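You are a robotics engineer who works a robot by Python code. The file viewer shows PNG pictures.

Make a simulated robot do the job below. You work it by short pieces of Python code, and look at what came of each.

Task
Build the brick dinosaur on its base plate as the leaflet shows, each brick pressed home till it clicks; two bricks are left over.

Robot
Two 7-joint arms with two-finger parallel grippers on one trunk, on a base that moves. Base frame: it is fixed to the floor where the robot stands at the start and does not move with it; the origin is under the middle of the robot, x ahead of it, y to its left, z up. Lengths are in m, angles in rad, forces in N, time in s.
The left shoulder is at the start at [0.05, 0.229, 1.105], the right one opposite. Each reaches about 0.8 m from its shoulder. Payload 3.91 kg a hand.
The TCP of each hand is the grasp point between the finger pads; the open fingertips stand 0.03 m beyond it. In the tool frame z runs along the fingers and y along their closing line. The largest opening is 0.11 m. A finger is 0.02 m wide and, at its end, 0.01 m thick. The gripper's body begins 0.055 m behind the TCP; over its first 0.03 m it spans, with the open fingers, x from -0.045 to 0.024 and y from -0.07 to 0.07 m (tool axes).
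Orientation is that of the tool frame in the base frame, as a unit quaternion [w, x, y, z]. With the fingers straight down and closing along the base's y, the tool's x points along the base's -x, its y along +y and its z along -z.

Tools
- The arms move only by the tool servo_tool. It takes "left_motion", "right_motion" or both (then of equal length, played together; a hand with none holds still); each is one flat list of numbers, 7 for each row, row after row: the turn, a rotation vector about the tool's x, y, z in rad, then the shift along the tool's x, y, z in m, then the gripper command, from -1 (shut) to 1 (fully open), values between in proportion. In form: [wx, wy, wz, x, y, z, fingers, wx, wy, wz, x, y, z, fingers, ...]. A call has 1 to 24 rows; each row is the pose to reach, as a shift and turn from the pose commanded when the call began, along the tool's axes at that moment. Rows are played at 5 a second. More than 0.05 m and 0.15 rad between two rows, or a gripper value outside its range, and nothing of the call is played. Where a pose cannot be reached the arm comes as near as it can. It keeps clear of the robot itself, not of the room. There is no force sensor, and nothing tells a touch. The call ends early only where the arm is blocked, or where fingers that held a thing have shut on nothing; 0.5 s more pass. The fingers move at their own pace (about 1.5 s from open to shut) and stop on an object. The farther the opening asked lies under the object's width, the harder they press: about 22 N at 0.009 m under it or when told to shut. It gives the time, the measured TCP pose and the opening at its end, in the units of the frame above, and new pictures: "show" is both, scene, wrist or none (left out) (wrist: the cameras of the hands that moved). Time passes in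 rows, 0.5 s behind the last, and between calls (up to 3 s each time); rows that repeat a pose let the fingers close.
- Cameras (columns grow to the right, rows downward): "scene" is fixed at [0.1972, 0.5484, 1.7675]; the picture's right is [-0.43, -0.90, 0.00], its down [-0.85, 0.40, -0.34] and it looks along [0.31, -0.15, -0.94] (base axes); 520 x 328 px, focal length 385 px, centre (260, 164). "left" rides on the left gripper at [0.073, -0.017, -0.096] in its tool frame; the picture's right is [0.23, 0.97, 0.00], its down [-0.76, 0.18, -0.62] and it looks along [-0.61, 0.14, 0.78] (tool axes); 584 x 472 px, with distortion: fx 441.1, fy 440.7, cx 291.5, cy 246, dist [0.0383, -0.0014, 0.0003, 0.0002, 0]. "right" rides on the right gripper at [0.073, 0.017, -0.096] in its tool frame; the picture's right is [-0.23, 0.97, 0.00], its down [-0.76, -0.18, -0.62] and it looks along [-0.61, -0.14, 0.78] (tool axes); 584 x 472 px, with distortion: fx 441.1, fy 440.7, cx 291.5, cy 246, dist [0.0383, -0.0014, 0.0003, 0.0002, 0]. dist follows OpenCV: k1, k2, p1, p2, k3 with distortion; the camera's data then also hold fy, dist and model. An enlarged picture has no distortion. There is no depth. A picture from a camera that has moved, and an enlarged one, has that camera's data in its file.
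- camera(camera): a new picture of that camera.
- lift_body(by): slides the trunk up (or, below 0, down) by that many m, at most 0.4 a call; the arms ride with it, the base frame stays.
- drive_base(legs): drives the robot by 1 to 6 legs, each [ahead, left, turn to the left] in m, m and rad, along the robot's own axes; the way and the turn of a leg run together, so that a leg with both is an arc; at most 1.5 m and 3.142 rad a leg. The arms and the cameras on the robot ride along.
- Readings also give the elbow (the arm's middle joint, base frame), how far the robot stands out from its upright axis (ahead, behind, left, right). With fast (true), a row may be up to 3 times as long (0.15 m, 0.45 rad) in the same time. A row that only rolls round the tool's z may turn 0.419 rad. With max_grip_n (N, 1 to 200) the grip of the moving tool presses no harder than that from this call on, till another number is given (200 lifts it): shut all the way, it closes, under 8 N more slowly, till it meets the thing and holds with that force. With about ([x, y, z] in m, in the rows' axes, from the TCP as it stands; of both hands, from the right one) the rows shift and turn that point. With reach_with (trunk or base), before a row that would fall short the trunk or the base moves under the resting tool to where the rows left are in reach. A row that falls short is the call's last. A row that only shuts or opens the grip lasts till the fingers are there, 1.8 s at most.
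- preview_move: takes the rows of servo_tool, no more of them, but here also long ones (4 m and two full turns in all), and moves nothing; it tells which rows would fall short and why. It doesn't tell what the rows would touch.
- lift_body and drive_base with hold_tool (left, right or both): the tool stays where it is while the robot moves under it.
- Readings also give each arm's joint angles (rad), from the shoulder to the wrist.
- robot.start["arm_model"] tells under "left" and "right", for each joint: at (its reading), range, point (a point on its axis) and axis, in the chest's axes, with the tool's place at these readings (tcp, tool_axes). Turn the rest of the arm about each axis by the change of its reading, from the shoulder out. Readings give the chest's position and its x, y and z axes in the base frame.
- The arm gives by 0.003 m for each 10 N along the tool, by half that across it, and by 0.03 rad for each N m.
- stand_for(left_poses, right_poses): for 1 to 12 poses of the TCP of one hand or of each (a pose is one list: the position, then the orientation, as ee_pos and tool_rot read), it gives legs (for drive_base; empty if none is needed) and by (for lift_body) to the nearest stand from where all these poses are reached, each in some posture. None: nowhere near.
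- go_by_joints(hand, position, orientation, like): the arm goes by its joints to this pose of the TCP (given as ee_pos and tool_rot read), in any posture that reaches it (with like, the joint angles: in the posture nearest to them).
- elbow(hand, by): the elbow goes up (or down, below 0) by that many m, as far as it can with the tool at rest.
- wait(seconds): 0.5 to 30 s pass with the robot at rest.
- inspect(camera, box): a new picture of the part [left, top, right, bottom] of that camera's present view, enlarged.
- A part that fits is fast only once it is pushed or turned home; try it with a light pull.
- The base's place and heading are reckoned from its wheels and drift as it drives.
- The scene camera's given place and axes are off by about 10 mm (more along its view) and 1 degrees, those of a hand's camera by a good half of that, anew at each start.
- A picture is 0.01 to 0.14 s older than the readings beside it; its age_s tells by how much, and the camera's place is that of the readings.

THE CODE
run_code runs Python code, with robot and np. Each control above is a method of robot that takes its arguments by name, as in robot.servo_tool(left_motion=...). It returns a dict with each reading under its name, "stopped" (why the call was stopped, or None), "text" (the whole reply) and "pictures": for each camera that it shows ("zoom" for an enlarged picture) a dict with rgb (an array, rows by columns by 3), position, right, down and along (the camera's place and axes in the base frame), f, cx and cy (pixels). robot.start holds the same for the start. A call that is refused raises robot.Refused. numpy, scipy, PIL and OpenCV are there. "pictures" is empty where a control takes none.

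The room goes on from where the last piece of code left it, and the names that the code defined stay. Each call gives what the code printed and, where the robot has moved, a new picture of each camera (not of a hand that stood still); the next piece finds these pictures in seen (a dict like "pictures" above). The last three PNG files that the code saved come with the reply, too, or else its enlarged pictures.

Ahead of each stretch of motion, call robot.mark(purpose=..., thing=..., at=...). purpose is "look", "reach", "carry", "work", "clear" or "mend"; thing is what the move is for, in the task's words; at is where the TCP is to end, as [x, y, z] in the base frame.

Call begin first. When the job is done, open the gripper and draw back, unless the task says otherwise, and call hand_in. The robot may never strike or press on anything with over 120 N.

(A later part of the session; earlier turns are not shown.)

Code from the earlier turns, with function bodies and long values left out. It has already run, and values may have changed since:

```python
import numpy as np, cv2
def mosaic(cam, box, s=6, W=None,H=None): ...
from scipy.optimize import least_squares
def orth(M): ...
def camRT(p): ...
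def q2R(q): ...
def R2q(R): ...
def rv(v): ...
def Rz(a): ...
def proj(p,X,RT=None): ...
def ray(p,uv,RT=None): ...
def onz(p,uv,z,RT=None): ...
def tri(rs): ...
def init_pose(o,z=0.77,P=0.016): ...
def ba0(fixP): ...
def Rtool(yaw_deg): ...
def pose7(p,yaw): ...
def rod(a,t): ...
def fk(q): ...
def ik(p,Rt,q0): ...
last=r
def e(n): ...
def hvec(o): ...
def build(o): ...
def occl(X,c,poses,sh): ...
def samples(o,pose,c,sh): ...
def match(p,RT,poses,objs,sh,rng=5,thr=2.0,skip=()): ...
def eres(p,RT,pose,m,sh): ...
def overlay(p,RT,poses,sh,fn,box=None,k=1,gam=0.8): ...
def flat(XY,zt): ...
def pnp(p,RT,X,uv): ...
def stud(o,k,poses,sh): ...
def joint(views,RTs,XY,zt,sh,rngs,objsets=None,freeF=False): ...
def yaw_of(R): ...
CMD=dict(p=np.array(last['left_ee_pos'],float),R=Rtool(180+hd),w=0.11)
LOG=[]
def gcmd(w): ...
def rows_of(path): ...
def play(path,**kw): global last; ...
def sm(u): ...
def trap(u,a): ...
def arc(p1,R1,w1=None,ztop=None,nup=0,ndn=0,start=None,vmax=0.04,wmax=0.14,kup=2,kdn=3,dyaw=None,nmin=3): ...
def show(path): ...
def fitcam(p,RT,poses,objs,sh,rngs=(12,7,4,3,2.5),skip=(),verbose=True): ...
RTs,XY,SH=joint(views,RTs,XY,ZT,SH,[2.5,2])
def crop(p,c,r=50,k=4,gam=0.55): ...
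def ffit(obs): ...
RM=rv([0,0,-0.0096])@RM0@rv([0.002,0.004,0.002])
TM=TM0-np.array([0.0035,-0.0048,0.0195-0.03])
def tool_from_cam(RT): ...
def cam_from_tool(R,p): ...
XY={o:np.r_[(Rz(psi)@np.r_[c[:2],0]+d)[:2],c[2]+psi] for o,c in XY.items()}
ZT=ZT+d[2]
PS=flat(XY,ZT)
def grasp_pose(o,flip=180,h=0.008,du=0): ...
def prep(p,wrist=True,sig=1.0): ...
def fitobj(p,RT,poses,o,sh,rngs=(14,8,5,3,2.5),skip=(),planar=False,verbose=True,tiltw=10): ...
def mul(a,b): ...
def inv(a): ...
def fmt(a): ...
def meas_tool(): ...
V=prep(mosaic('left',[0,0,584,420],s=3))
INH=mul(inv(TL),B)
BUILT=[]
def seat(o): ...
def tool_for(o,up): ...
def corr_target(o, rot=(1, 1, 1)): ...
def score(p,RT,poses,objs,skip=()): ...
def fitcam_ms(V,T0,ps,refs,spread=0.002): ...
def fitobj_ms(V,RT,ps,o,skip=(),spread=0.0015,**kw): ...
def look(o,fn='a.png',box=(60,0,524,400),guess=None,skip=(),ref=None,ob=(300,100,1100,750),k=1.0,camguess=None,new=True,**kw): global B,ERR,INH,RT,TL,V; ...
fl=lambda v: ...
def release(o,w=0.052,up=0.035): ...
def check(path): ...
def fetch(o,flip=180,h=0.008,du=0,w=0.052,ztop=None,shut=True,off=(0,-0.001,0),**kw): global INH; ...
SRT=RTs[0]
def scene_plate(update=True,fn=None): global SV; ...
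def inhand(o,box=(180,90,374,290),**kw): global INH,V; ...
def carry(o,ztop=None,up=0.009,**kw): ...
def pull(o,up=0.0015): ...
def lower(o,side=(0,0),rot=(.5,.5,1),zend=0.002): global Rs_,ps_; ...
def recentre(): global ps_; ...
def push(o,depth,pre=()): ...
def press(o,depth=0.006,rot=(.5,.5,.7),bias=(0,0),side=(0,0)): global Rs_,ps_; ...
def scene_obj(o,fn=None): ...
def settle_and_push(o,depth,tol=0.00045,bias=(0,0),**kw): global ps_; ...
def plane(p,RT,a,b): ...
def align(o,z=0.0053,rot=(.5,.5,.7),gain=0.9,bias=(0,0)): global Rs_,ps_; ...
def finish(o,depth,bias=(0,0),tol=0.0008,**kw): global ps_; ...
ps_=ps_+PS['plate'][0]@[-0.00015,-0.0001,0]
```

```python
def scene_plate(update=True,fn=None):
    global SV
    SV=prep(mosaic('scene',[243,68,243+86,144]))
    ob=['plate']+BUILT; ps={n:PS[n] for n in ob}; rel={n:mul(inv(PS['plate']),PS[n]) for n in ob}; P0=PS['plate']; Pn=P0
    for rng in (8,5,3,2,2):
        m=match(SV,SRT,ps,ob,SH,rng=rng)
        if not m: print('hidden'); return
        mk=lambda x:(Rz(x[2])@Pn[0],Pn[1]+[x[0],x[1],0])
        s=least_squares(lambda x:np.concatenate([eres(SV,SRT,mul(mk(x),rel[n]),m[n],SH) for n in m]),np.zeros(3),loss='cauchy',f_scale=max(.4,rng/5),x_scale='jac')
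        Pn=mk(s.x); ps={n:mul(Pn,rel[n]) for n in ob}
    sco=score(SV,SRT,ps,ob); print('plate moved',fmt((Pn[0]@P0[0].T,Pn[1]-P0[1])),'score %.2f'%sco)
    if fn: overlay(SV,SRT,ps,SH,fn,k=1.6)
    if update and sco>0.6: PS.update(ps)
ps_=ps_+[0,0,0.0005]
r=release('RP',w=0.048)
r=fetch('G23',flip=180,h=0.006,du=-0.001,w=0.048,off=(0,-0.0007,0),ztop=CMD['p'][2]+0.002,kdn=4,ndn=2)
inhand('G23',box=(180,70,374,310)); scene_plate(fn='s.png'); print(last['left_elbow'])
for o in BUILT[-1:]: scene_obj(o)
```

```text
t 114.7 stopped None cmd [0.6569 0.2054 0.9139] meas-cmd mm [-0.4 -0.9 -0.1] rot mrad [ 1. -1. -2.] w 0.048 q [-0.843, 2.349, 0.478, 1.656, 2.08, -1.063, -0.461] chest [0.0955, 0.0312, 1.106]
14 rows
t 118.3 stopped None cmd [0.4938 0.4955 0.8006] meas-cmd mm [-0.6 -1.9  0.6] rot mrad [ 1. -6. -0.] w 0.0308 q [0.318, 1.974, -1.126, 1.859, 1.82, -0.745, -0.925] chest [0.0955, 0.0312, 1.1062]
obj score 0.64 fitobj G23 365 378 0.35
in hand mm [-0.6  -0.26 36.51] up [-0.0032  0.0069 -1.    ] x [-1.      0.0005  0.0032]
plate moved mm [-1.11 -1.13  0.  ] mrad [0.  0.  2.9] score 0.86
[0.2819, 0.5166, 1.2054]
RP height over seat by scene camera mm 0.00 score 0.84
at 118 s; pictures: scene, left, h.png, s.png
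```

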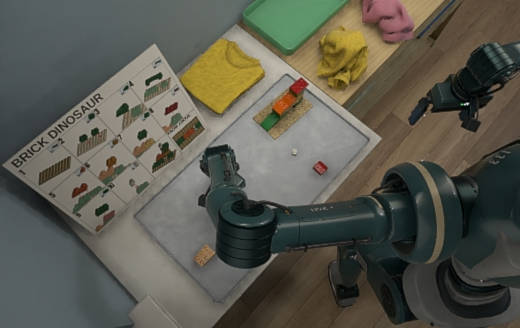

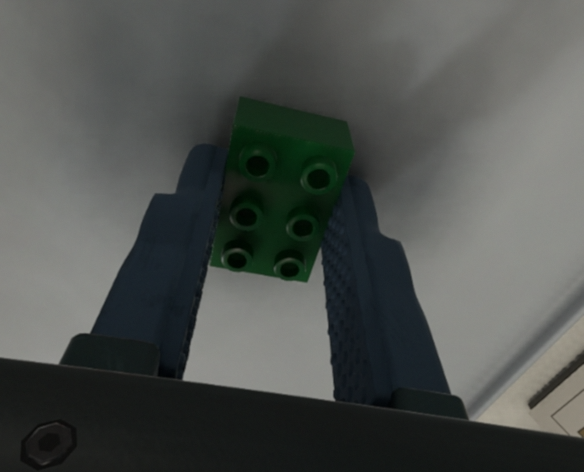

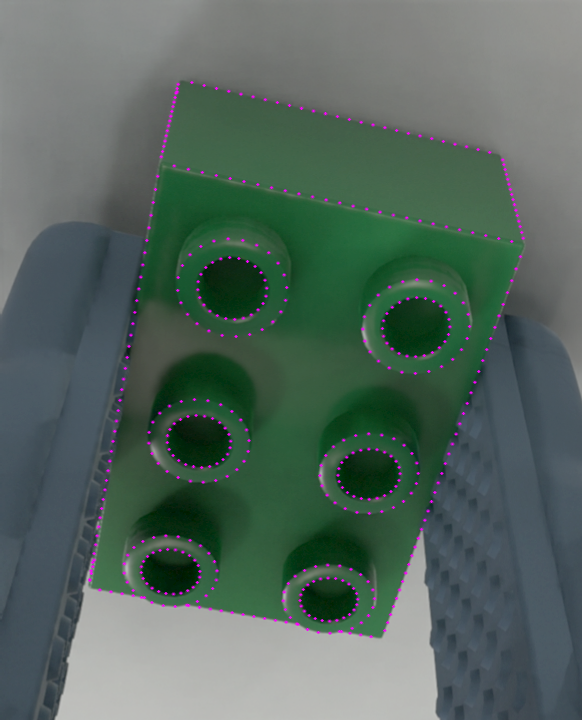

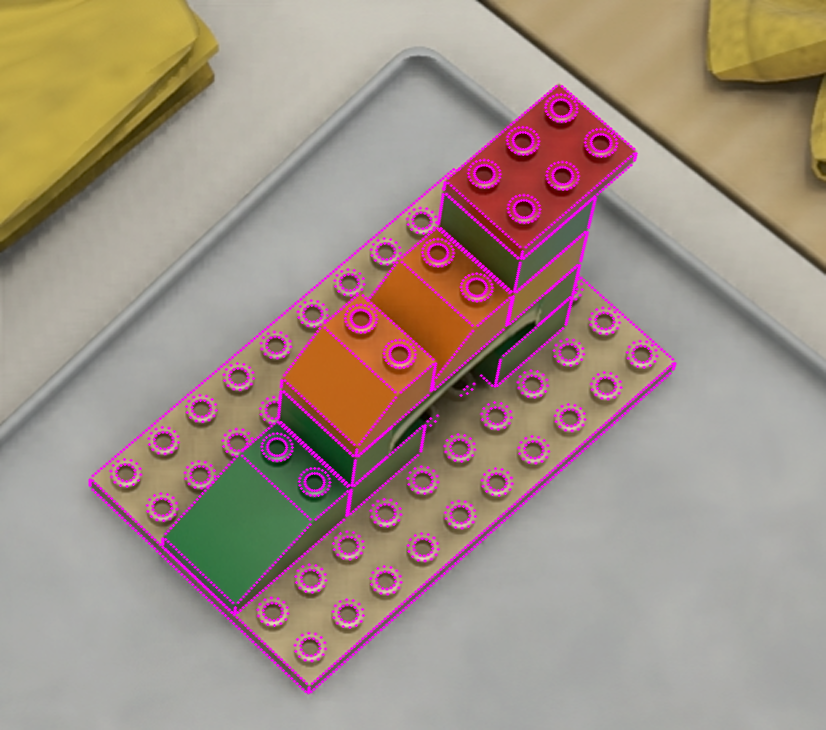

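```python
OFFP=np.array([0.0004,-0.0013,-0.0010])
r=carry('G23',up=0.0075,ndn=3,kdn=2,nup=1,kup=5,vmax=0.04)
look('G23',ob=None,k=0.7)
```

```text
16 rows
t 121.9 stopped None cmd [0.6583 0.1975 0.8972] meas-cmd mm [ 0.9 -2.  -2. ] rot mrad [3. 1. 4.] w 0.0308 q [-0.908, 2.361, 0.511, 1.644, 2.049, -1.037, -0.422] chest [0.0956, 0.0312, 1.1053]
cam score 0.60 fitcam {'plate': (400, 417, 0.44), 'O2': (179, 189, 0.48), 'Y22': (37, 37, 0.32), 'G3': (102, 106, 0.21), 'RP': (99, 102, 0.93)}
tool-cmd mm [0.28 0.56 0.61] mrad [ 0.8 -3.1  6.6]  tool-meas [-0.7  2.6  2.6]
obj score 0.63 fitobj G23 405 415 0.43
in hand mm [-0.44 -0.29 36.48] up [-0.0028  0.0079 -1.    ] x [-1.      0.0002  0.0028]
brick vs seat mm [0.76 0.48 7.14] mrad [ 2.2 -0.7  6.4]
at 122 s; pictures: scene, left, a.png
```

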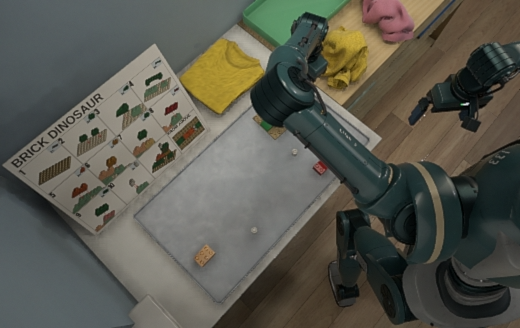

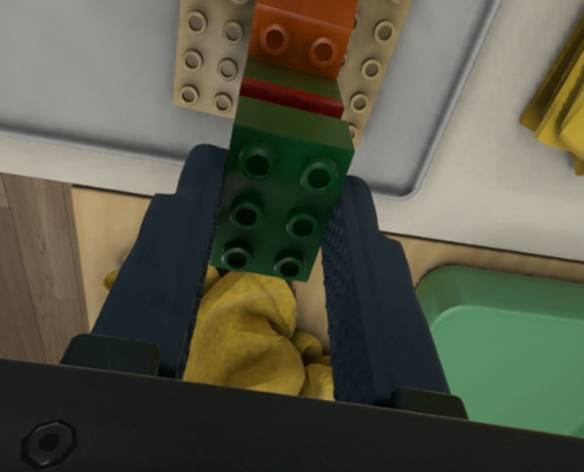

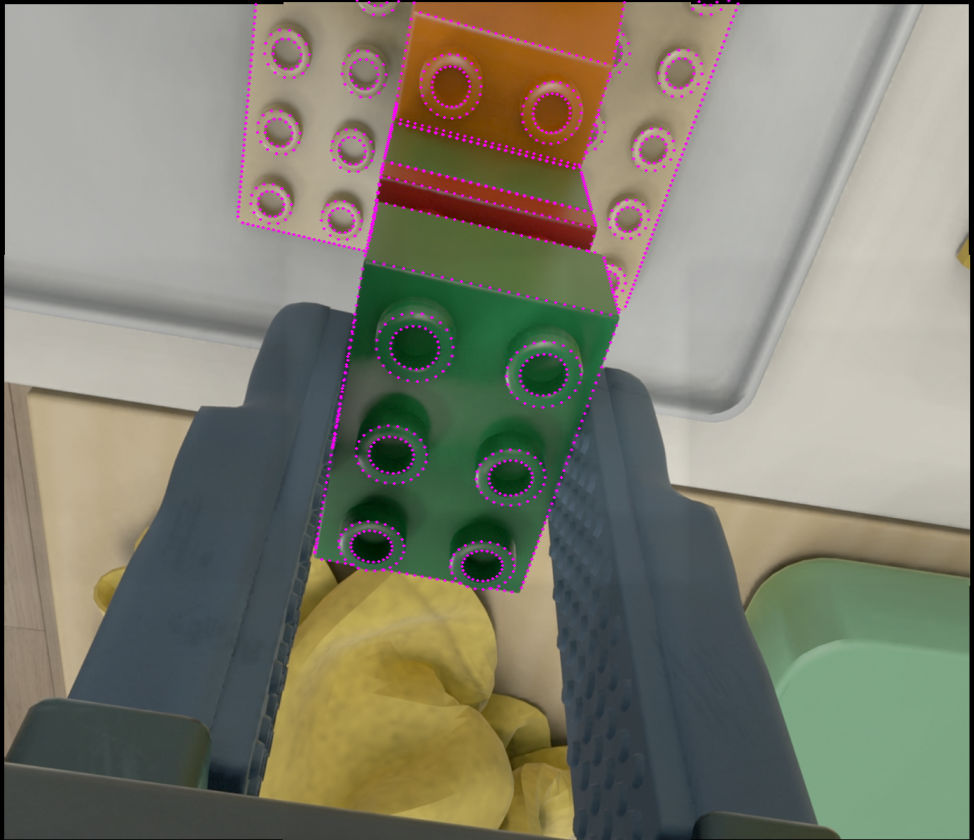

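```python
r=align('G23',z=0.0053); look('G23')
finish('G23',0.0095)
```

```text
t 122.5 stopped None cmd [0.6577 0.198  0.8954] meas-cmd mm [ 0.  -1.2 -1.1] rot mrad [ 2. -2. -0.] w 0.0308 q [-0.908, 2.356, 0.508, 1.649, 2.044, -1.033, -0.431] chest [0.0956, 0.0312, 1.1053]
cam score 0.62 fitcam {'plate': (410, 424, 0.42), 'O2': (182, 191, 0.42), 'Y22': (37, 37, 0.32), 'G3': (89, 89, 0.12), 'RP': (67, 67, 0.65)}
tool-cmd mm [0.06 0.54 1.41] mrad [ 0.5 -4.8  2. ]  tool-meas [0.  1.8 2.5]
obj score 0.64 fitobj G23 403 414 0.39
in hand mm [-0.44 -0.25 36.49] up [-0.003   0.0064 -1.    ] x [-1.      0.0002  0.003 ]
brick vs seat mm [ 0.07 -0.07  6.08] mrad [ 4.1 -1.  -2.8]
t 124.1 stopped None cmd [0.6577 0.1981 0.8798] meas-cmd mm [-0.7 -1.4  9.8] rot mrad [ 3. -8. -0.] w 0.0308 q [-0.923, 2.36, 0.506, 1.649, 2.032, -1.014, -0.422] chest [0.0934, 0.0311, 1.1045]
cam score 0.61 fitcam {'plate': (413, 430, 0.43), 'O2': (186, 199, 0.47), 'Y22': (44, 44, 0.38), 'G3': (89, 89, 0.18), 'RP': (64, 65, 0.94)}
tool-cmd mm [-0.18  0.68 11.08] mrad [  0.3 -11.3   6. ]  tool-meas [0.5 2.1 1.3]
obj score 0.66 fitobj G23 401 415 0.37
in hand mm [-0.46 -0.28 36.48] up [-0.0057  0.0094 -0.9999] x [-1.      0.0003  0.0057]
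brick vs seat mm [-0.1  -0.    0.19] mrad [ 7.1 -0.5  1.4]
t 124.9 stopped None cmd [0.6577 0.1981 0.8918] meas-cmd mm [-2.5 -1.2 -0.5] rot mrad [ 1. -1. -0.] w 0.0308 q [-0.911, 2.353, 0.506, 1.658, 2.035, -1.025, -0.424] chest [0.0935, 0.0313, 1.1049]
cam score 0.61 fitcam {'plate': (407, 432, 0.43), 'O2': (181, 195, 0.43), 'Y22': (39, 39, 0.4), 'G3': (88, 88, 0.13), 'RP': (64, 67, 0.94)}
tool-cmd mm [-0.07  0.73 -0.85] mrad [-0.3 -7.7  6.1]  tool-meas [ 2.4  1.9 -0.4]
obj score 0.66 fitobj G23 401 415 0.38
in hand mm [-0.46 -0.28 36.47] up [-0.0057  0.0092 -0.9999] x [-1.      0.0004  0.0057]
brick vs seat mm [-0.14 -0.01  0.26] mrad [3.7 0.  1.6]
at 125 s; pictures: scene, left, a.png
```

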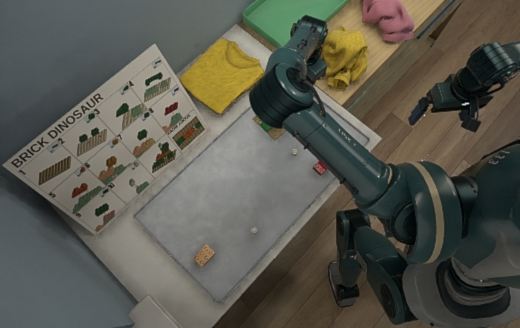

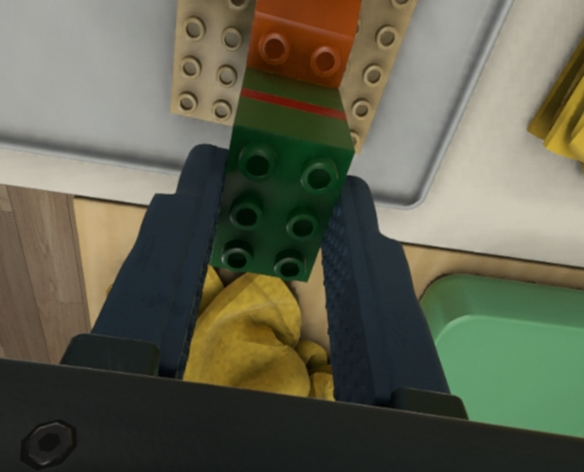

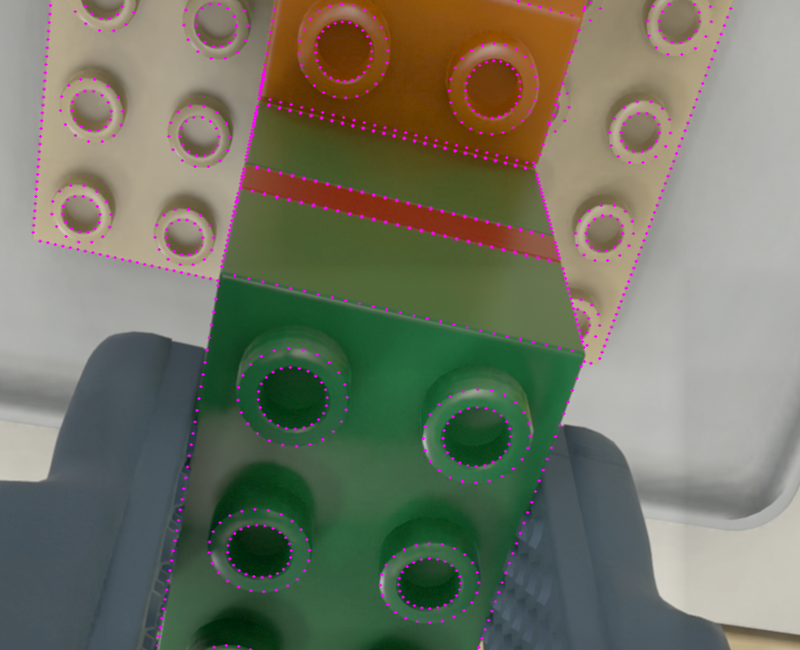

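```python
pyaw=np.radians(yaw_of(PS['plate'][0]))
XY['W1'][2]=pyaw-np.pi/4; PS['W1']=flat(XY,ZT)['W1']
ps_=ps_+[0,0,0.0005]
r=release('G23',w=0.046)
r=fetch('W1',flip=270,h=0.0075,w=0.034,off=(0,-0.0007,0),ztop=CMD['p'][2]+0.002,kdn=4,ndn=2)
inhand('W1',box=(180,110,374,267),tiltw=300); scene_plate(fn='s.png'); print(last['left_elbow'])
for o in BUILT[-1:]: scene_obj(o)
```

```text
t 126.6 stopped None cmd [0.6577 0.1981 0.9248] meas-cmd mm [ 0.2  0.7 -0.5] rot mrad [-1. -2. -0.] w 0.0453 q [-0.845, 2.342, 0.522, 1.655, 2.063, -1.101, -0.442] chest [0.0934, 0.0313, 1.1051]
12 rows
t 129.9 stopped None cmd [0.5071 0.2778 0.8021] meas-cmd mm [-0.5 -1.2 -0.3] rot mrad [ 4. -1. -3.] w 0.0146 q [-0.672, 2.044, 0.019, 2.183, 1.485, -0.794, 0.693] chest [0.0956, 0.0304, 1.1052]
obj score 0.49 fitobj W1 59 61 0.6
in hand mm [-1.63  0.22 40.17] up [-0.0125  0.0035 -0.9999] x [-0.     -1.     -0.0035]
plate moved mm [-1.17  0.43  0.  ] mrad [ 0.   0.  -1.2] score 0.67
[0.4003, 0.4599, 1.2047]
G23 height over seat by scene camera mm 0.00 score 0.83
at 130 s; pictures: scene, left, h.png, s.png
```

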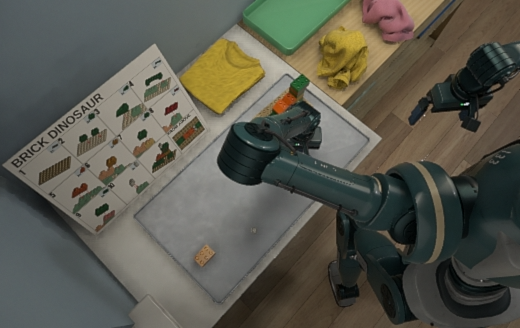

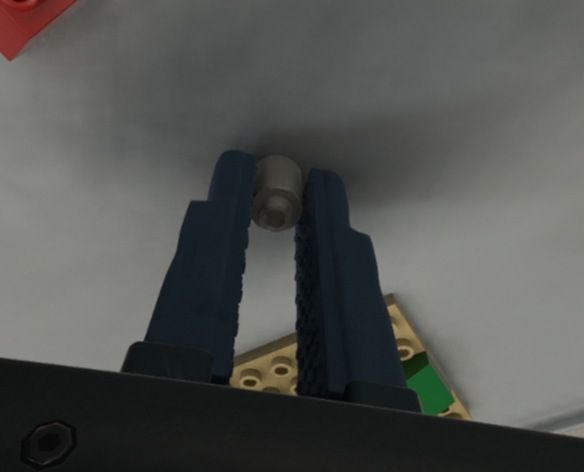

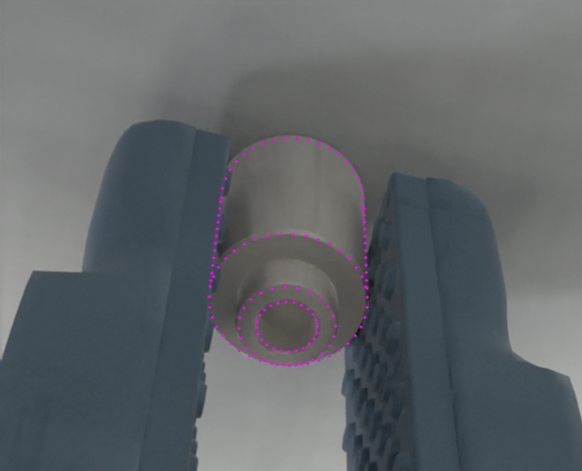

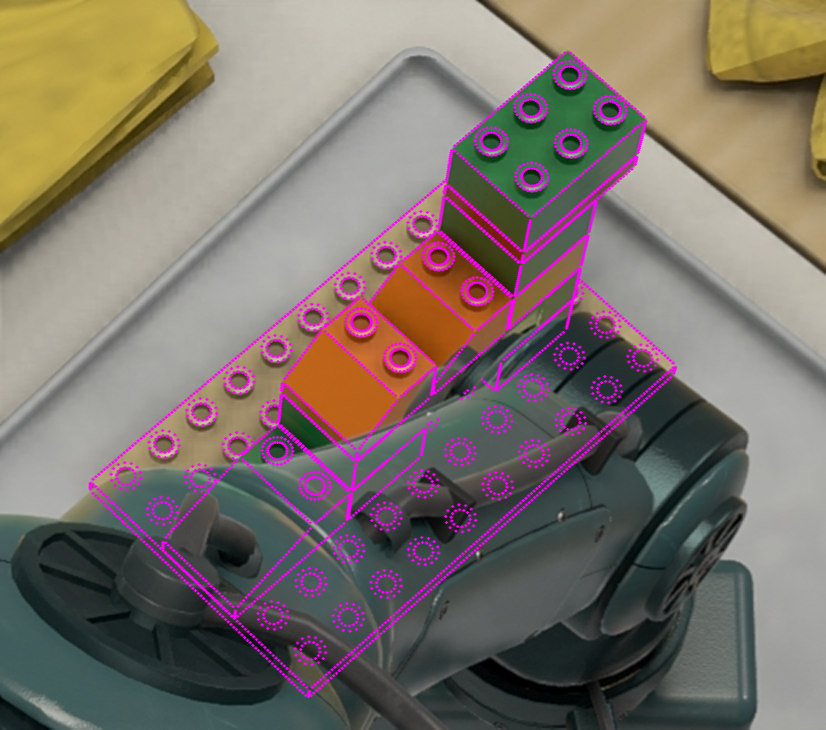

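```python
def round_inhand(o,refs):
    global V,INH
    V=prep(mosaic('left',[0,0,584,420],s=3))
    T0=(CMD['R'],CMD['p']+[0,0.0008,0.0005])
    if refs:
        RT=fitcam_ms(V,T0,{n:PS[n] for n in refs+[o]},refs); T1=tool_from_cam(RT); print('tool-cmd',fmt((T1[0]@CMD['R'].T,T1[1]-CMD['p'])))
    RT=cam_from_tool(*T0)
    V2=dict(V,sm=V['sm']*3); V2['mask']=cv2.erode(V['mask'].astype(np.uint8),np.ones((9,9),np.uint8))>0
    c=proj(V,PS[o][1]+[0,0,.012],RT).astype(int); m=V2['mask'].astype(np.uint8); cv2.rectangle(m,(int(c[0]-62),int(c[1]-150)),(int(c[0]+62),int(c[1]+150)),0,-1); V2['mask']=m>0
    Bh=fitobj_ms(V2,RT,{o:PS[o]},o,planar=True); INH=mul(inv(T0),Bh); print('in hand',INH[1]*1000)
    Bf=fitobj(V2,RT,{o:Bh},o,SH,rngs=(4,3,2.5)); print('free fit',fmt(mul(inv(Bh),Bf)))
    overlay(V,RT,{o:Bh},SH,'h.png',box=[680,400,980,740],k=2.5,gam=0.6)
round_inhand('W1',['plate','tail','RS'])
```

```text
cam score 0.81 fitcam {'plate': (308, 311, 0.21), 'tail': (82, 83, 0.43), 'RS': (72, 72, 0.24)}
tool-cmd mm [-0.25  0.95  0.39] mrad [ 3.8 -4.9 -1.4]
obj score 0.58 fitobj W1 80 84 0.63
in hand [-0.2938 -0.0859 38.    ]
fitobj W1 80 83 0.4
free fit mm [ 0.21 -0.22  0.42] mrad [ 1.9 -7.4  0. ]
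at 130 s; pictures: h.png
```

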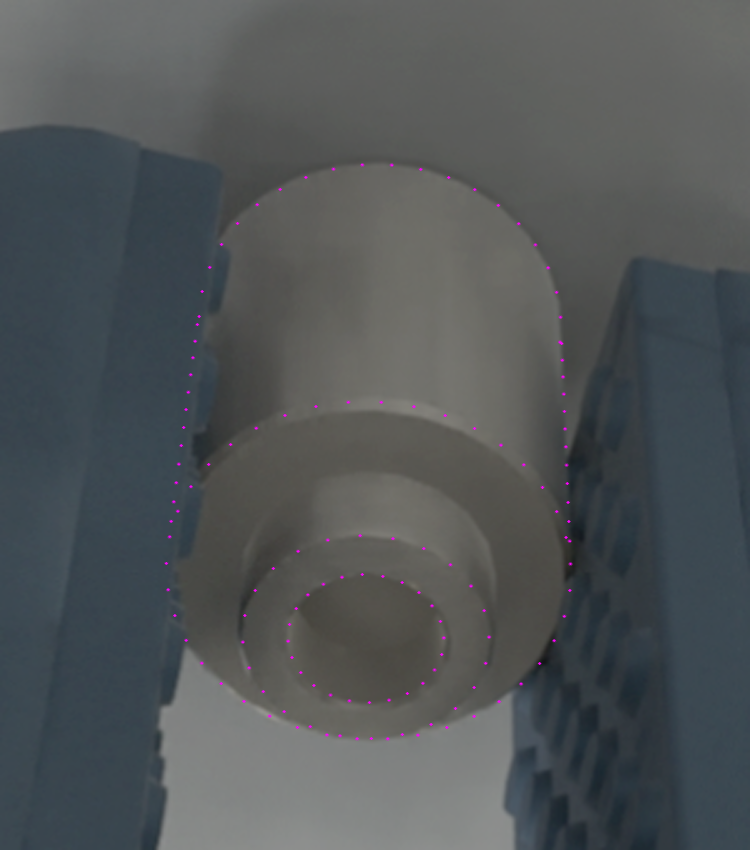

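```python
OFFP=np.array([0.0,-0.0008,-0.0010])
r=carry('W1',up=0.0075,ndn=3,kdn=2,nup=1,kup=5,vmax=0.04)
look('W1',ob=None,k=0.8,planar=True,box=(30,0,554,400))
```

```text
13 rows
t 132.9 stopped None cmd [0.6588 0.2155 0.9179] meas-cmd mm [ 0.5 -1.7 -0.2] rot mrad [ 2.  0. -2.] w 0.0146 q [-0.803, 2.377, 0.398, 1.642, 2.145, -1.035, 1.052] chest [0.0956, 0.0304, 1.1052]
cam score 0.65 fitcam {'plate': (692, 707, 0.32), 'G1': (84, 84, 0.65), 'G2': (86, 87, 0.35), 'tail': (172, 225, 0.51), 'arch': (84, 84, 0.25), 'O2': (213, 238, 0.35), 'O1': (285, 294, 0.41), 'Y22': (84, 84, 0.46), 'G3': (84, 84, 0.63), 'RP': (87, 88, 0.52), 'G23': (343, 374, 0.45)}
tool-cmd mm [-0.2   1.01  0.43] mrad [ 2.8 -1.1  2.1]  tool-meas [-0.7  2.7  0.6]
obj score 0.81 fitobj W1 27 27 0.29
in hand mm [-0.23 -0.21 38.  ] up [ 0. -0. -1.] x [-0. -1. -0.]
brick vs seat mm [-0.23 -0.11  6.93] mrad [1.9 2.3 2.1]
at 133 s; pictures: scene, left, a.png
```

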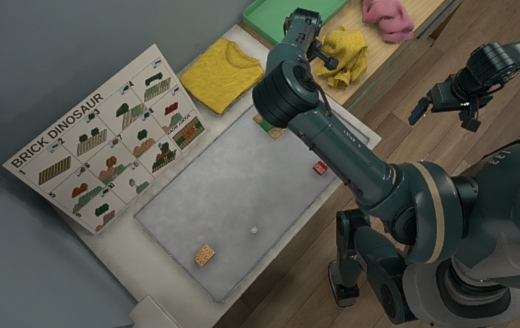

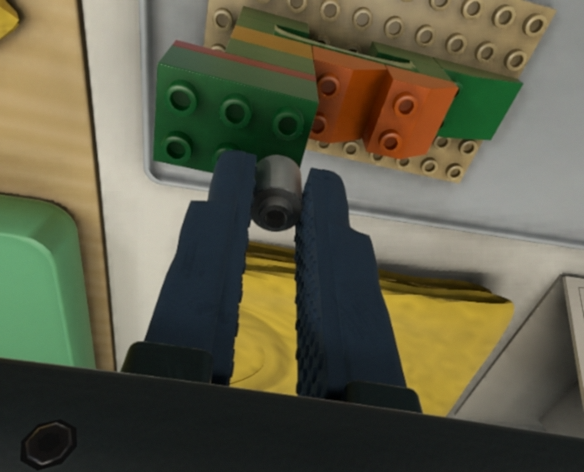

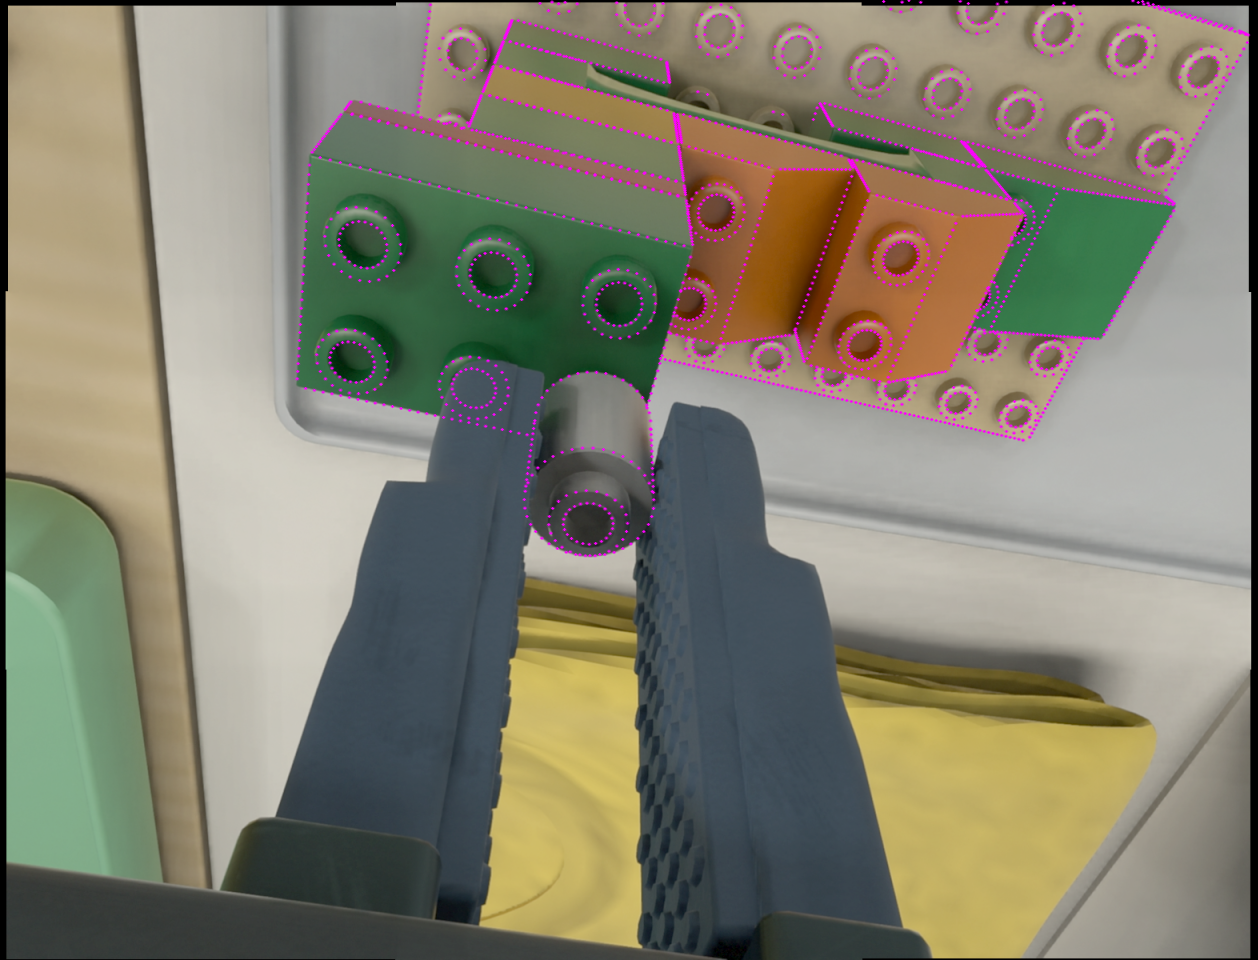

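```python
_prep=prep
def prep(p,**kw):
    p=_prep(p,**kw)
    if abs(p['f']-441.1*3)<2:
        c=proj(p,np.array([0,0,0.026]),(RM,TM)).astype(int); m=p['mask'].astype(np.uint8); cv2.rectangle(m,(int(c[0]-60),int(c[1]-140)),(int(c[0]+62),int(c[1]+150)),0,-1); p['mask']=m>0
    return p
EK=dict(planar=True,box=(100,0,554,300),ob=(130,0,1000,750))
ps_,Rs_=corr_target('W1',np.array([.3,.3,0])); ps_=ps_+PS['plate'][0]@[-0.00005,-0.0001,0]
r=push('W1',0.004,pre=(0.0055,0.0045,0.003,0.0008)); look('W1',**EK)
```

```text
t 134.3 stopped None cmd [0.6589 0.2154 0.907 ] meas-cmd mm [-1.3 -0.7  3.9] rot mrad [ 3. -4. -2.] w 0.0146 q [-0.815, 2.379, 0.394, 1.649, 2.133, -1.014, 1.061] chest [0.0951, 0.0303, 1.1053]
cam score 0.65 fitcam {'plate': (692, 709, 0.34), 'G1': (84, 84, 0.56), 'G2': (86, 87, 0.3), 'tail': (166, 221, 0.46), 'arch': (84, 84, 0.28), 'O2': (211, 236, 0.35), 'O1': (287, 294, 0.37), 'Y22': (84, 84, 0.43), 'G3': (84, 84, 0.59), 'RP': (88, 88, 0.56), 'G23': (329, 364, 0.39)}
tool-cmd mm [-0.36  0.81  4.4 ] mrad [ 4.  -4.7  4.9]  tool-meas [0.9 1.5 0.5]
obj score 0.51 fitobj W1 87 92 0.53
in hand mm [-0.3  -0.13 38.  ] up [ 0. -0. -1.] x [-0. -1. -0.]
brick vs seat mm [ 0.   -0.1  -0.03] mrad [5.1 1.5 4.9]
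at 134 s; pictures: scene, left, a.png
```

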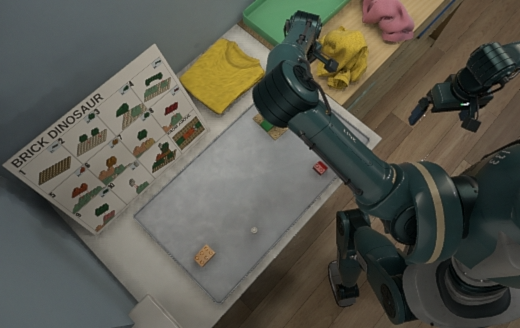

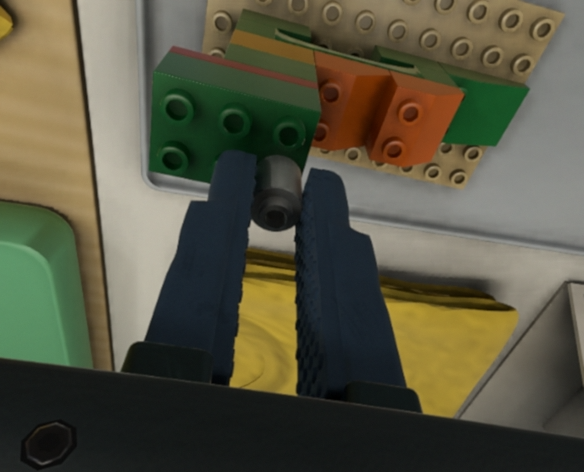

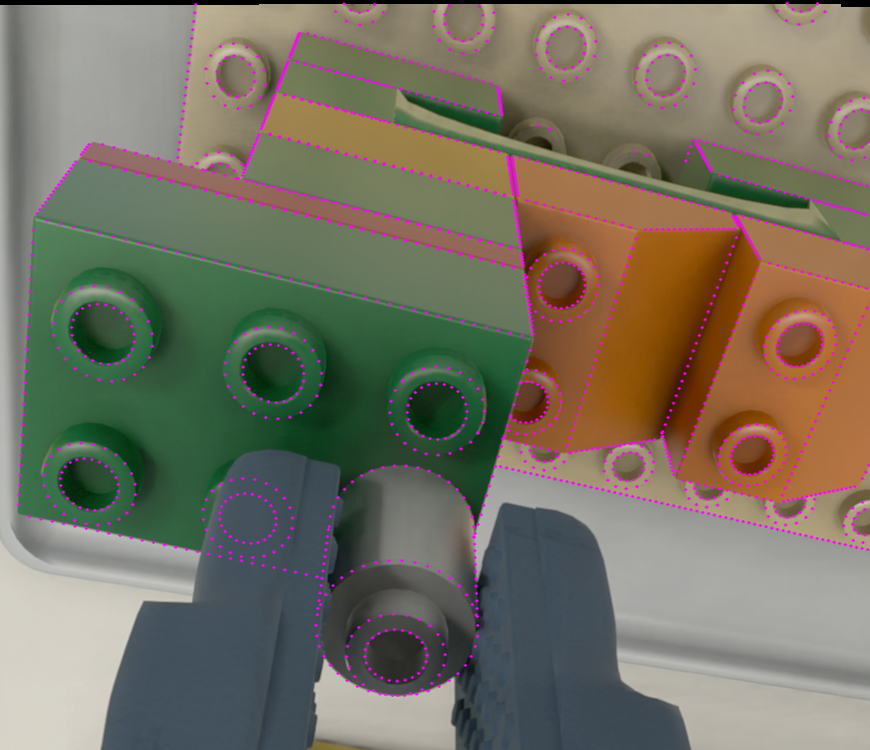

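```python
r=pull('W1',0.0012); look('W1',**EK)
```

```text
t 135.1 stopped None cmd [0.6589 0.2154 0.9122] meas-cmd mm [-1.1 -0.5 -0.9] rot mrad [ 1. -0. -2.] w 0.0145 q [-0.815, 2.377, 0.396, 1.646, 2.138, -1.021, 1.058] chest [0.0957, 0.0304, 1.105]
cam score 0.65 fitcam {'plate': (709, 729, 0.35), 'G1': (84, 84, 0.59), 'G2': (86, 87, 0.35), 'tail': (166, 221, 0.49), 'arch': (84, 84, 0.25), 'O2': (210, 233, 0.36), 'O1': (286, 294, 0.42), 'Y22': (84, 84, 0.47), 'G3': (84, 84, 0.6), 'RP': (88, 88, 0.55), 'G23': (324, 362, 0.42)}
tool-cmd mm [-0.2   0.73 -0.8 ] mrad [ 5.8 -0.6  4.3]  tool-meas [0.9 1.2 0.1]
obj score 0.53 fitobj W1 84 92 0.57
in hand mm [-0.3  -0.12 38.  ] up [ 0. -0. -1.] x [ 0. -1. -0.]
brick vs seat mm [ 0.01 -0.1  -0.03] mrad [1.9 4.6 4.3]
at 135 s; pictures: scene, a.png
```

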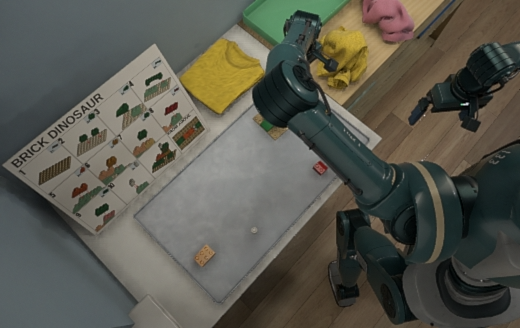

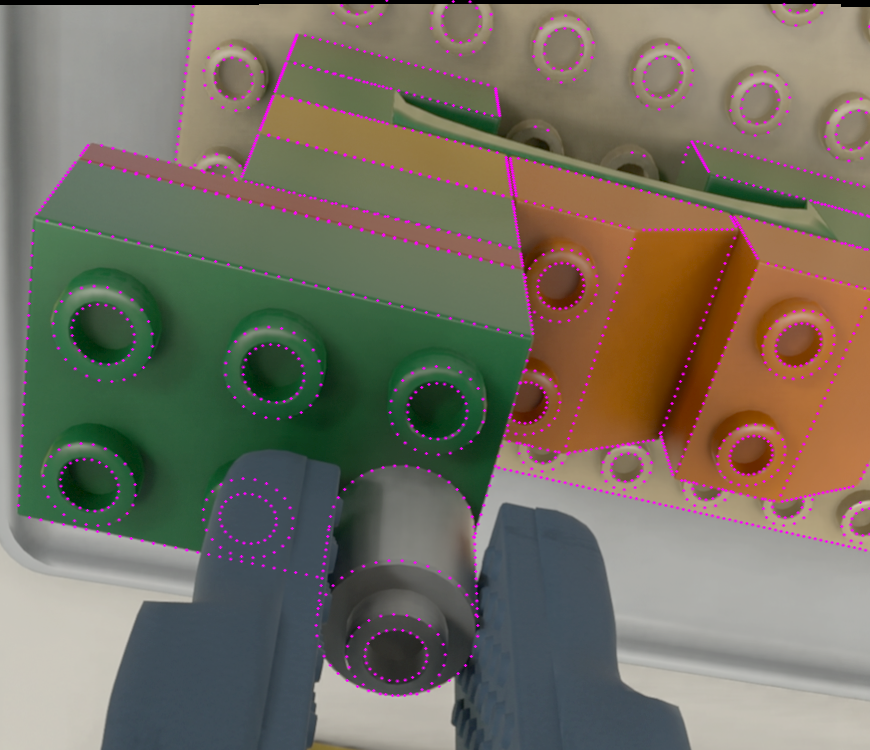

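```python
XY['W2'][2]=np.radians(yaw_of(PS['plate'][0])); PS['W2']=flat(XY,ZT)['W2']
r=release('W1',w=0.034)
r=fetch('W2',flip=270,h=0.0075,w=0.034,off=(0,-0.0007,0),ztop=CMD['p'][2]+0.002,kdn=6,ndn=2)
round_inhand('W2',[]); scene_plate(fn='s.png'); print(last['left_elbow'])
for o in BUILT[-2:]: scene_obj(o)
```

```text
t 136.7 stopped None cmd [0.6589 0.2154 0.946 ] meas-cmd mm [-1.5 -2.6 -0.9] rot mrad [ 1. -0. -2.] w 0.0338 q [-0.742, 2.37, 0.41, 1.642, 2.164, -1.103, 1.044] chest [0.0957, 0.0304, 1.1052]
16 rows
t 140.8 stopped None cmd [0.3524 0.4718 0.8021] meas-cmd mm [ 0.6 -1.8 -1. ] rot mrad [ 0.  0. -2.] w 0.0145 q [0.552, 2.229, -1.621, 2.255, 1.492, -0.515, 0.714] chest [0.0956, 0.0304, 1.1053]
obj score 0.45 fitobj W2 82 87 0.87
in hand [-2.2446 -0.0073 38.    ]
fitobj W2 81 86 0.3
free fit mm [ 0.15 -0.85  1.19] mrad [-1.   1.1 -0. ]
plate moved mm [-0.59 -0.11  0.  ] mrad [ 0.   0.  -2.6] score 0.85
[0.2127, 0.5088, 1.2558]
G23 height over seat by scene camera mm 0.01 score 0.82
W1 height over seat by scene camera mm 0.01 score 0.80
at 141 s; pictures: scene, left, h.png, s.png
```

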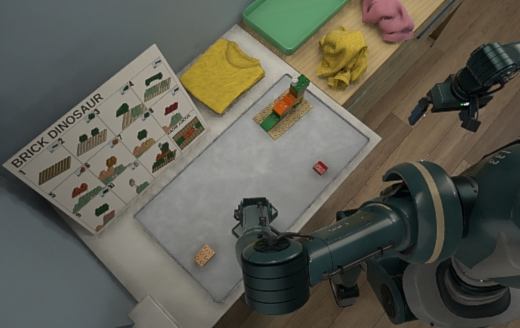

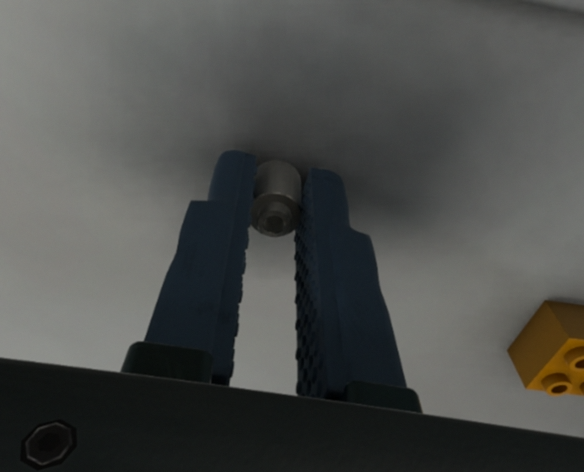

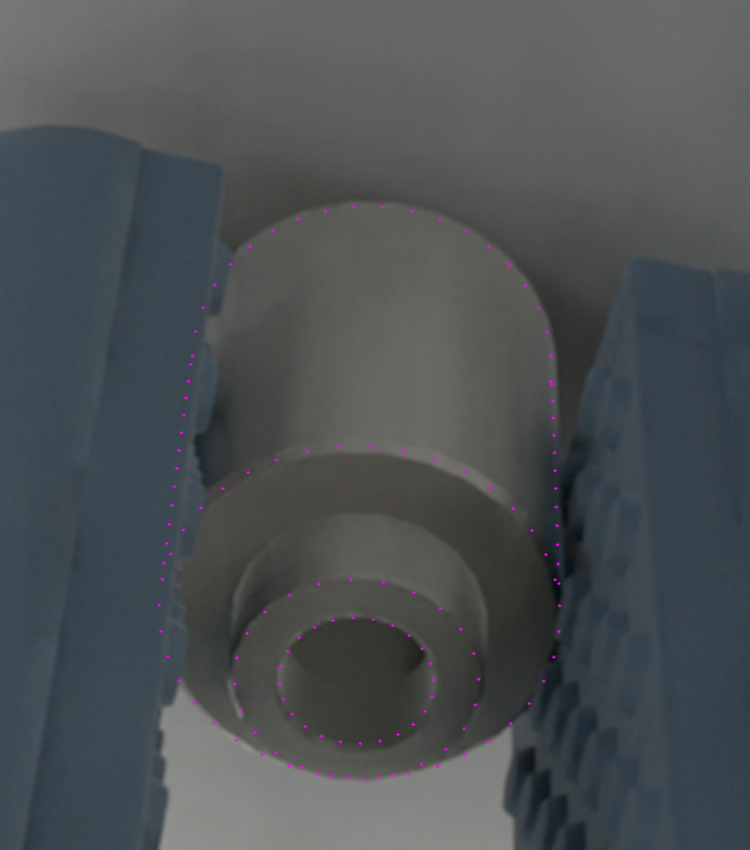

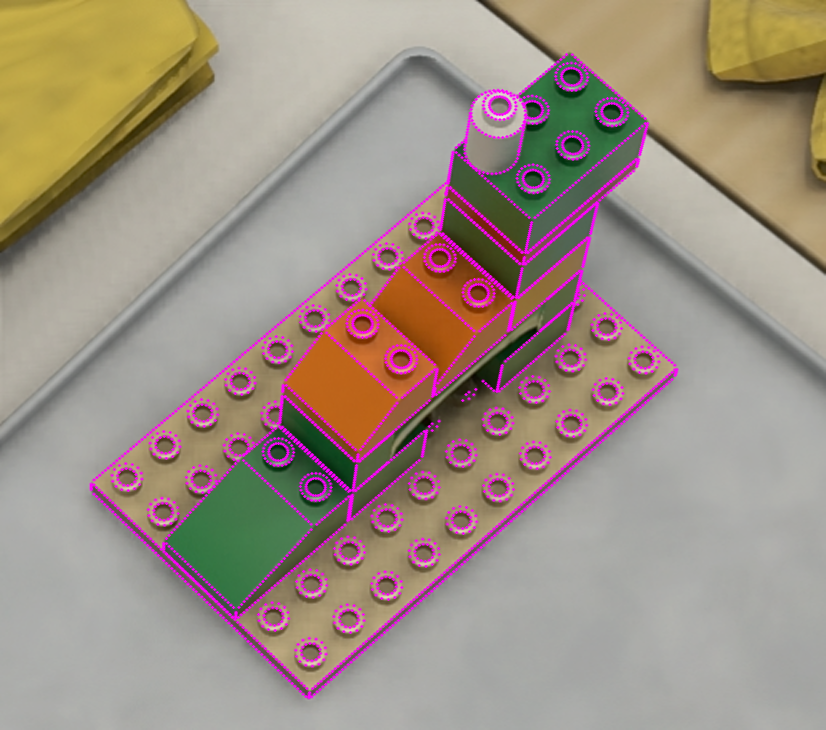

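```python
for c,r in LOG:
    if c['w']==0 and c['p'][2]<0.804 and np.linalg.norm(c['p'][:2]-PS['plate'][1][:2])>0.09:
        a,R,_=fk(np.array(r['left_joint angles'])); C=orth(np.array(r['chest axes']).T); print(c['p'],((C@a+r['chest position']-c['p'])*1000).round(1),((np.array(r['left_ee_pos'])-c['p'])*1000).round(1))
T0=(CMD['R'],CMD['p']+[0,0.0008,0.0003]); RTy=cam_from_tool(*T0)
for rng in (14,8,5,3,2.5):
    m=match(V,RTy,{'Y23':PS['Y23']},['Y23'],SH,rng=rng,thr=1.2)['Y23']
    s=least_squares(lambda x:np.r_[eres(V,(RTy[0]@rv(x[3:]),RTy[1]+x[:3]),PS['Y23'],m,SH),x[3:]*3000],np.zeros(6),loss='cauchy',f_scale=max(.5,rng/5),x_scale='jac'); RTy=(RTy[0]@rv(s.x[3:]),RTy[1]+s.x[:3])
T1=tool_from_cam(RTy); print('tool-cmd by Y23',fmt((T1[0]@CMD['R'].T,T1[1]-CMD['p'])),np.median(np.abs(s.fun)))
```

```text
[0.5508 0.3448 0.8026] [ 1.4 -0.9  0.3] [-0.2 -1.3 -1. ]
[0.3554 0.5161 0.8026] [-0.4 -0.5 -1.5] [-0.  -0.9 -0.4]
[0.5672 0.1689 0.8016] [ 1.6 -1.5 -0.8] [-0.1 -1.6 -0.3]
[0.6062 0.4525 0.8036] [ 1.5 -0.7 -0.7] [ 1.8  0.1 -0.9]
[0.4377 0.5102 0.7996] [-0.5 -0.7 -1.6] [-0.1 -1.2 -0.9]
[0.5438 0.4016 0.7996] [-0.3  0.5 -2.1] [-0.4  0.5 -1.6]
[0.4949 0.174  0.8006] [-0.3 -0.8 -1.3] [-0.4 -1.  -0. ]
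[0.2604 0.5907 0.8006] [1.3 0.1 0.1] [ 0.7 -0.6 -0.1]
[0.4697 0.6054 0.796 ] [-0.8  1.3  0.7] [-0.1  0.4 -0.4]
[0.4938 0.4955 0.8006] [-1.1 -1.2  1.6] [-0.6 -1.9  0.6]
[0.5071 0.2778 0.8021] [ 1.2 -1.  -0.7] [-0.5 -1.2 -0.3]
[0.3524 0.4718 0.8021] [ 0.4 -1.7 -1.3] [ 0.6 -1.8 -1. ]
tool-cmd by Y23 mm [-1.51 -0.51 -0.25] mrad [-0.2 -0.2  0.1] 0.1620710177485159
at 141 s; pictures: none, as the robot has not moved
```

```python
INH=(INH[0],np.array([-0.00175,-0.0001,0.03725]))
OFFP=np.array([0.0002,-0.0009,-0.0004])+PS['plate'][0]@[0,-0.003,0]
r=carry('W2',up=0.008,ndn=3,kdn=2,nup=1,kup=5,vmax=0.04)
look('W2',**EK,fn='b.png')
if abs(ERR[1][0])<0.002 and abs(ERR[1][1]+0.003)<0.002:
    r=align('W2',z=0.0053,rot=(.3,.3,0),gain=0.92); look('W2',**EK)
```

```text
18 rows
t 144.9 stopped None cmd [0.639  0.2085 0.9183] meas-cmd mm [-0.4 -1.3 -1.3] rot mrad [0. 0. 0.] w 0.0145 q [-0.777, 2.339, 0.422, 1.74, 2.077, -1.04, 1.143] chest [0.0957, 0.0304, 1.1052]
cam score 0.67 fitcam {'plate': (998, 1021, 0.3), 'G1': (84, 84, 0.31), 'G2': (87, 89, 0.16), 'tail': (183, 226, 0.27), 'arch': (84, 84, 0.47), 'O2': (155, 193, 0.34), 'O1': (275, 294, 0.29), 'Y22': (84, 84, 0.72), 'G3': (84, 84, 0.76), 'RP': (88, 88, 0.41), 'G23': (219, 235, 0.3), 'W1': (62, 62, 0.5)}
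tool-cmd mm [-1.43  0.56 -0.46] mrad [ 1.6 -0.8  4.1]  tool-meas [-1.   1.9  0.8]
obj score 0.47 fitobj W2 83 90 0.66
in hand mm [-1.7  -0.05 37.25] up [ 0.  0. -1.] x [ 0. -1.  0.]
brick vs seat mm [-0.19 -4.28  7.14] mrad [1.3 1.2 4.1]
t 145.5 stopped None cmd [0.6428 0.2097 0.9164] meas-cmd mm [-2.  -1.4 -0.5] rot mrad [0. 2. 0.] w 0.0145 q [-0.787, 2.337, 0.424, 1.723, 2.079, -1.042, 1.129] chest [0.0957, 0.0304, 1.1052]
cam score 0.65 fitcam {'plate': (982, 995, 0.35), 'G1': (84, 84, 0.38), 'G2': (87, 89, 0.21), 'tail': (187, 229, 0.3), 'arch': (84, 84, 0.48), 'O2': (178, 205, 0.35), 'O1': (278, 294, 0.33), 'Y22': (84, 84, 0.64), 'G3': (84, 84, 0.77), 'RP': (88, 88, 0.4), 'G23': (241, 254, 0.37), 'W1': (47, 50, 0.92)}
tool-cmd mm [-2.29  1.39  0.14] mrad [ 1.5 -0.4  3.2]  tool-meas [-0.3  2.8  0.7]
obj score 0.45 fitobj W2 84 90 0.83
in hand mm [-1.7  -0.05 37.25] up [ 0. -0. -1.] x [ 0. -1. -0.]
brick vs seat mm [-1.08 -0.89  5.91] mrad [0.5 0.9 3.2]
at 145 s; pictures: scene, left, b.png, a.png
```

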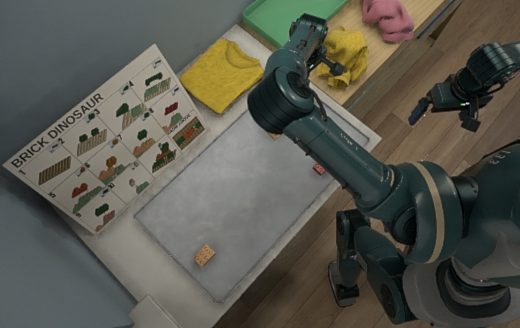

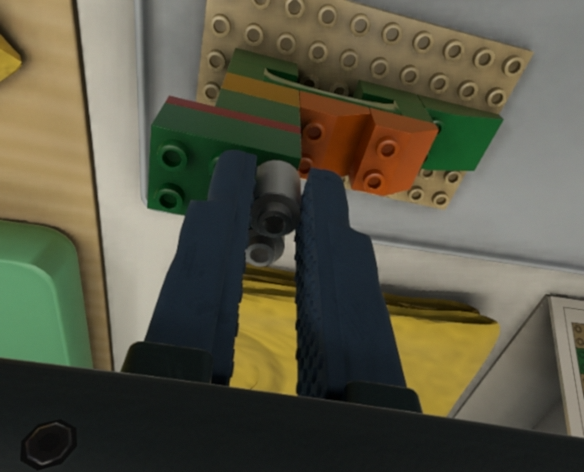

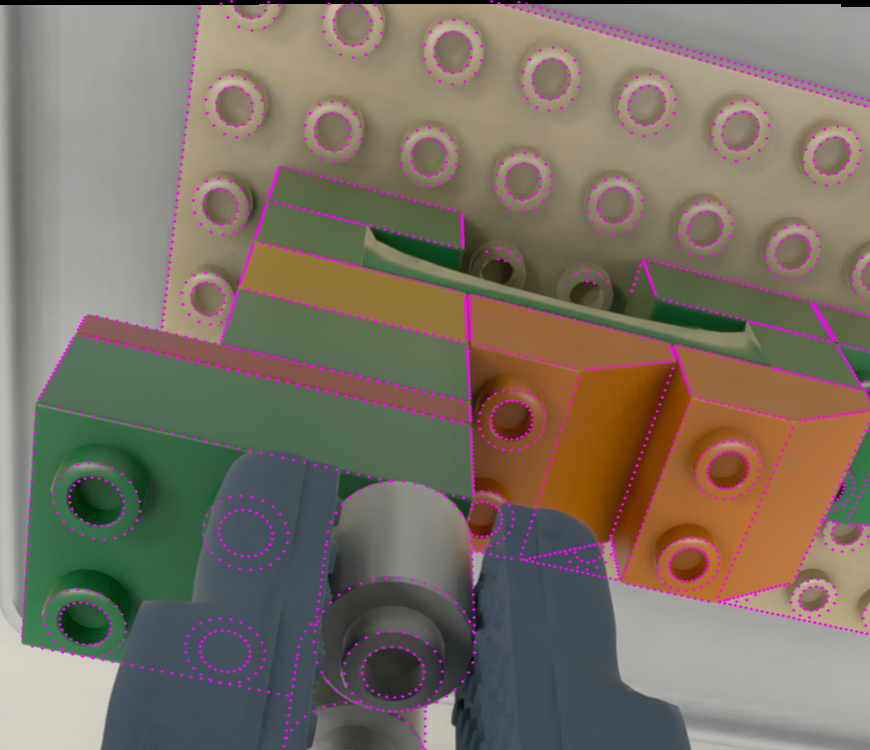

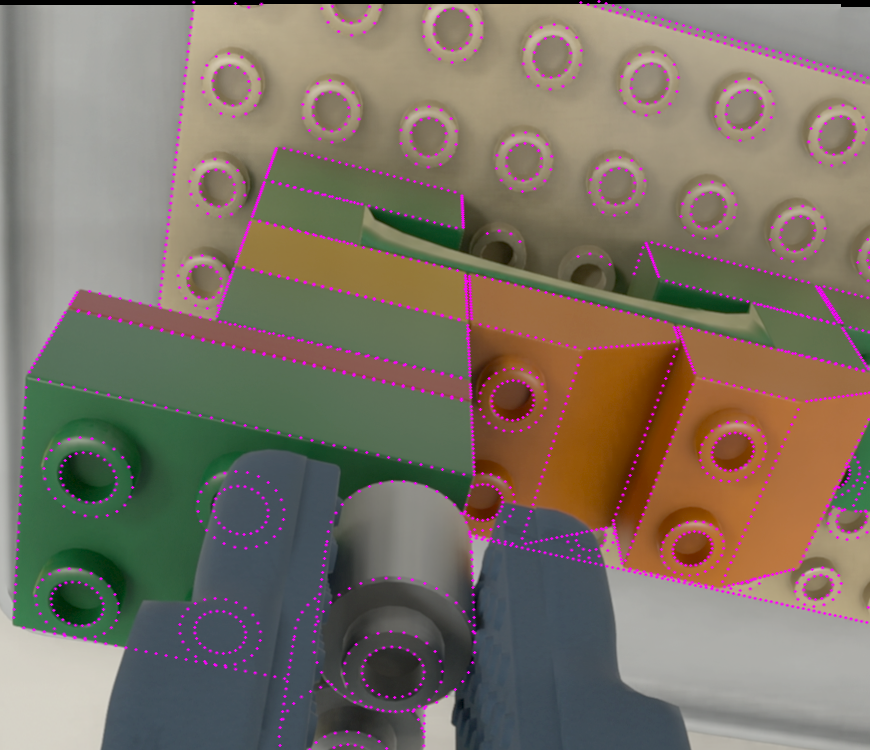

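```python
look('W2',**EK,fn=None)
```

```text
cam score 0.65 fitcam {'plate': (979, 994, 0.35), 'G1': (84, 84, 0.33), 'G2': (86, 89, 0.19), 'tail': (184, 229, 0.29), 'arch': (84, 84, 0.47), 'O2': (179, 205, 0.35), 'O1': (277, 294, 0.32), 'Y22': (84, 84, 0.64), 'G3': (84, 84, 0.79), 'RP': (88, 88, 0.4), 'G23': (241, 254, 0.37), 'W1': (48, 51, 1.05)}
tool-cmd mm [-2.29  1.39  0.14] mrad [ 1.5 -0.4  3.2]  tool-meas [-0.3  2.8  0.7]
obj score 0.45 fitobj W2 82 90 0.77
in hand mm [-1.71 -0.05 37.25] up [ 0.  0. -1.] x [ 0. -1.  0.]
brick vs seat mm [-1.08 -0.89  5.9 ] mrad [0.5 0.9 3.2]
at 145 s; pictures: 820_zoom.png, 821_zoom.png, 822_zoom.png
```

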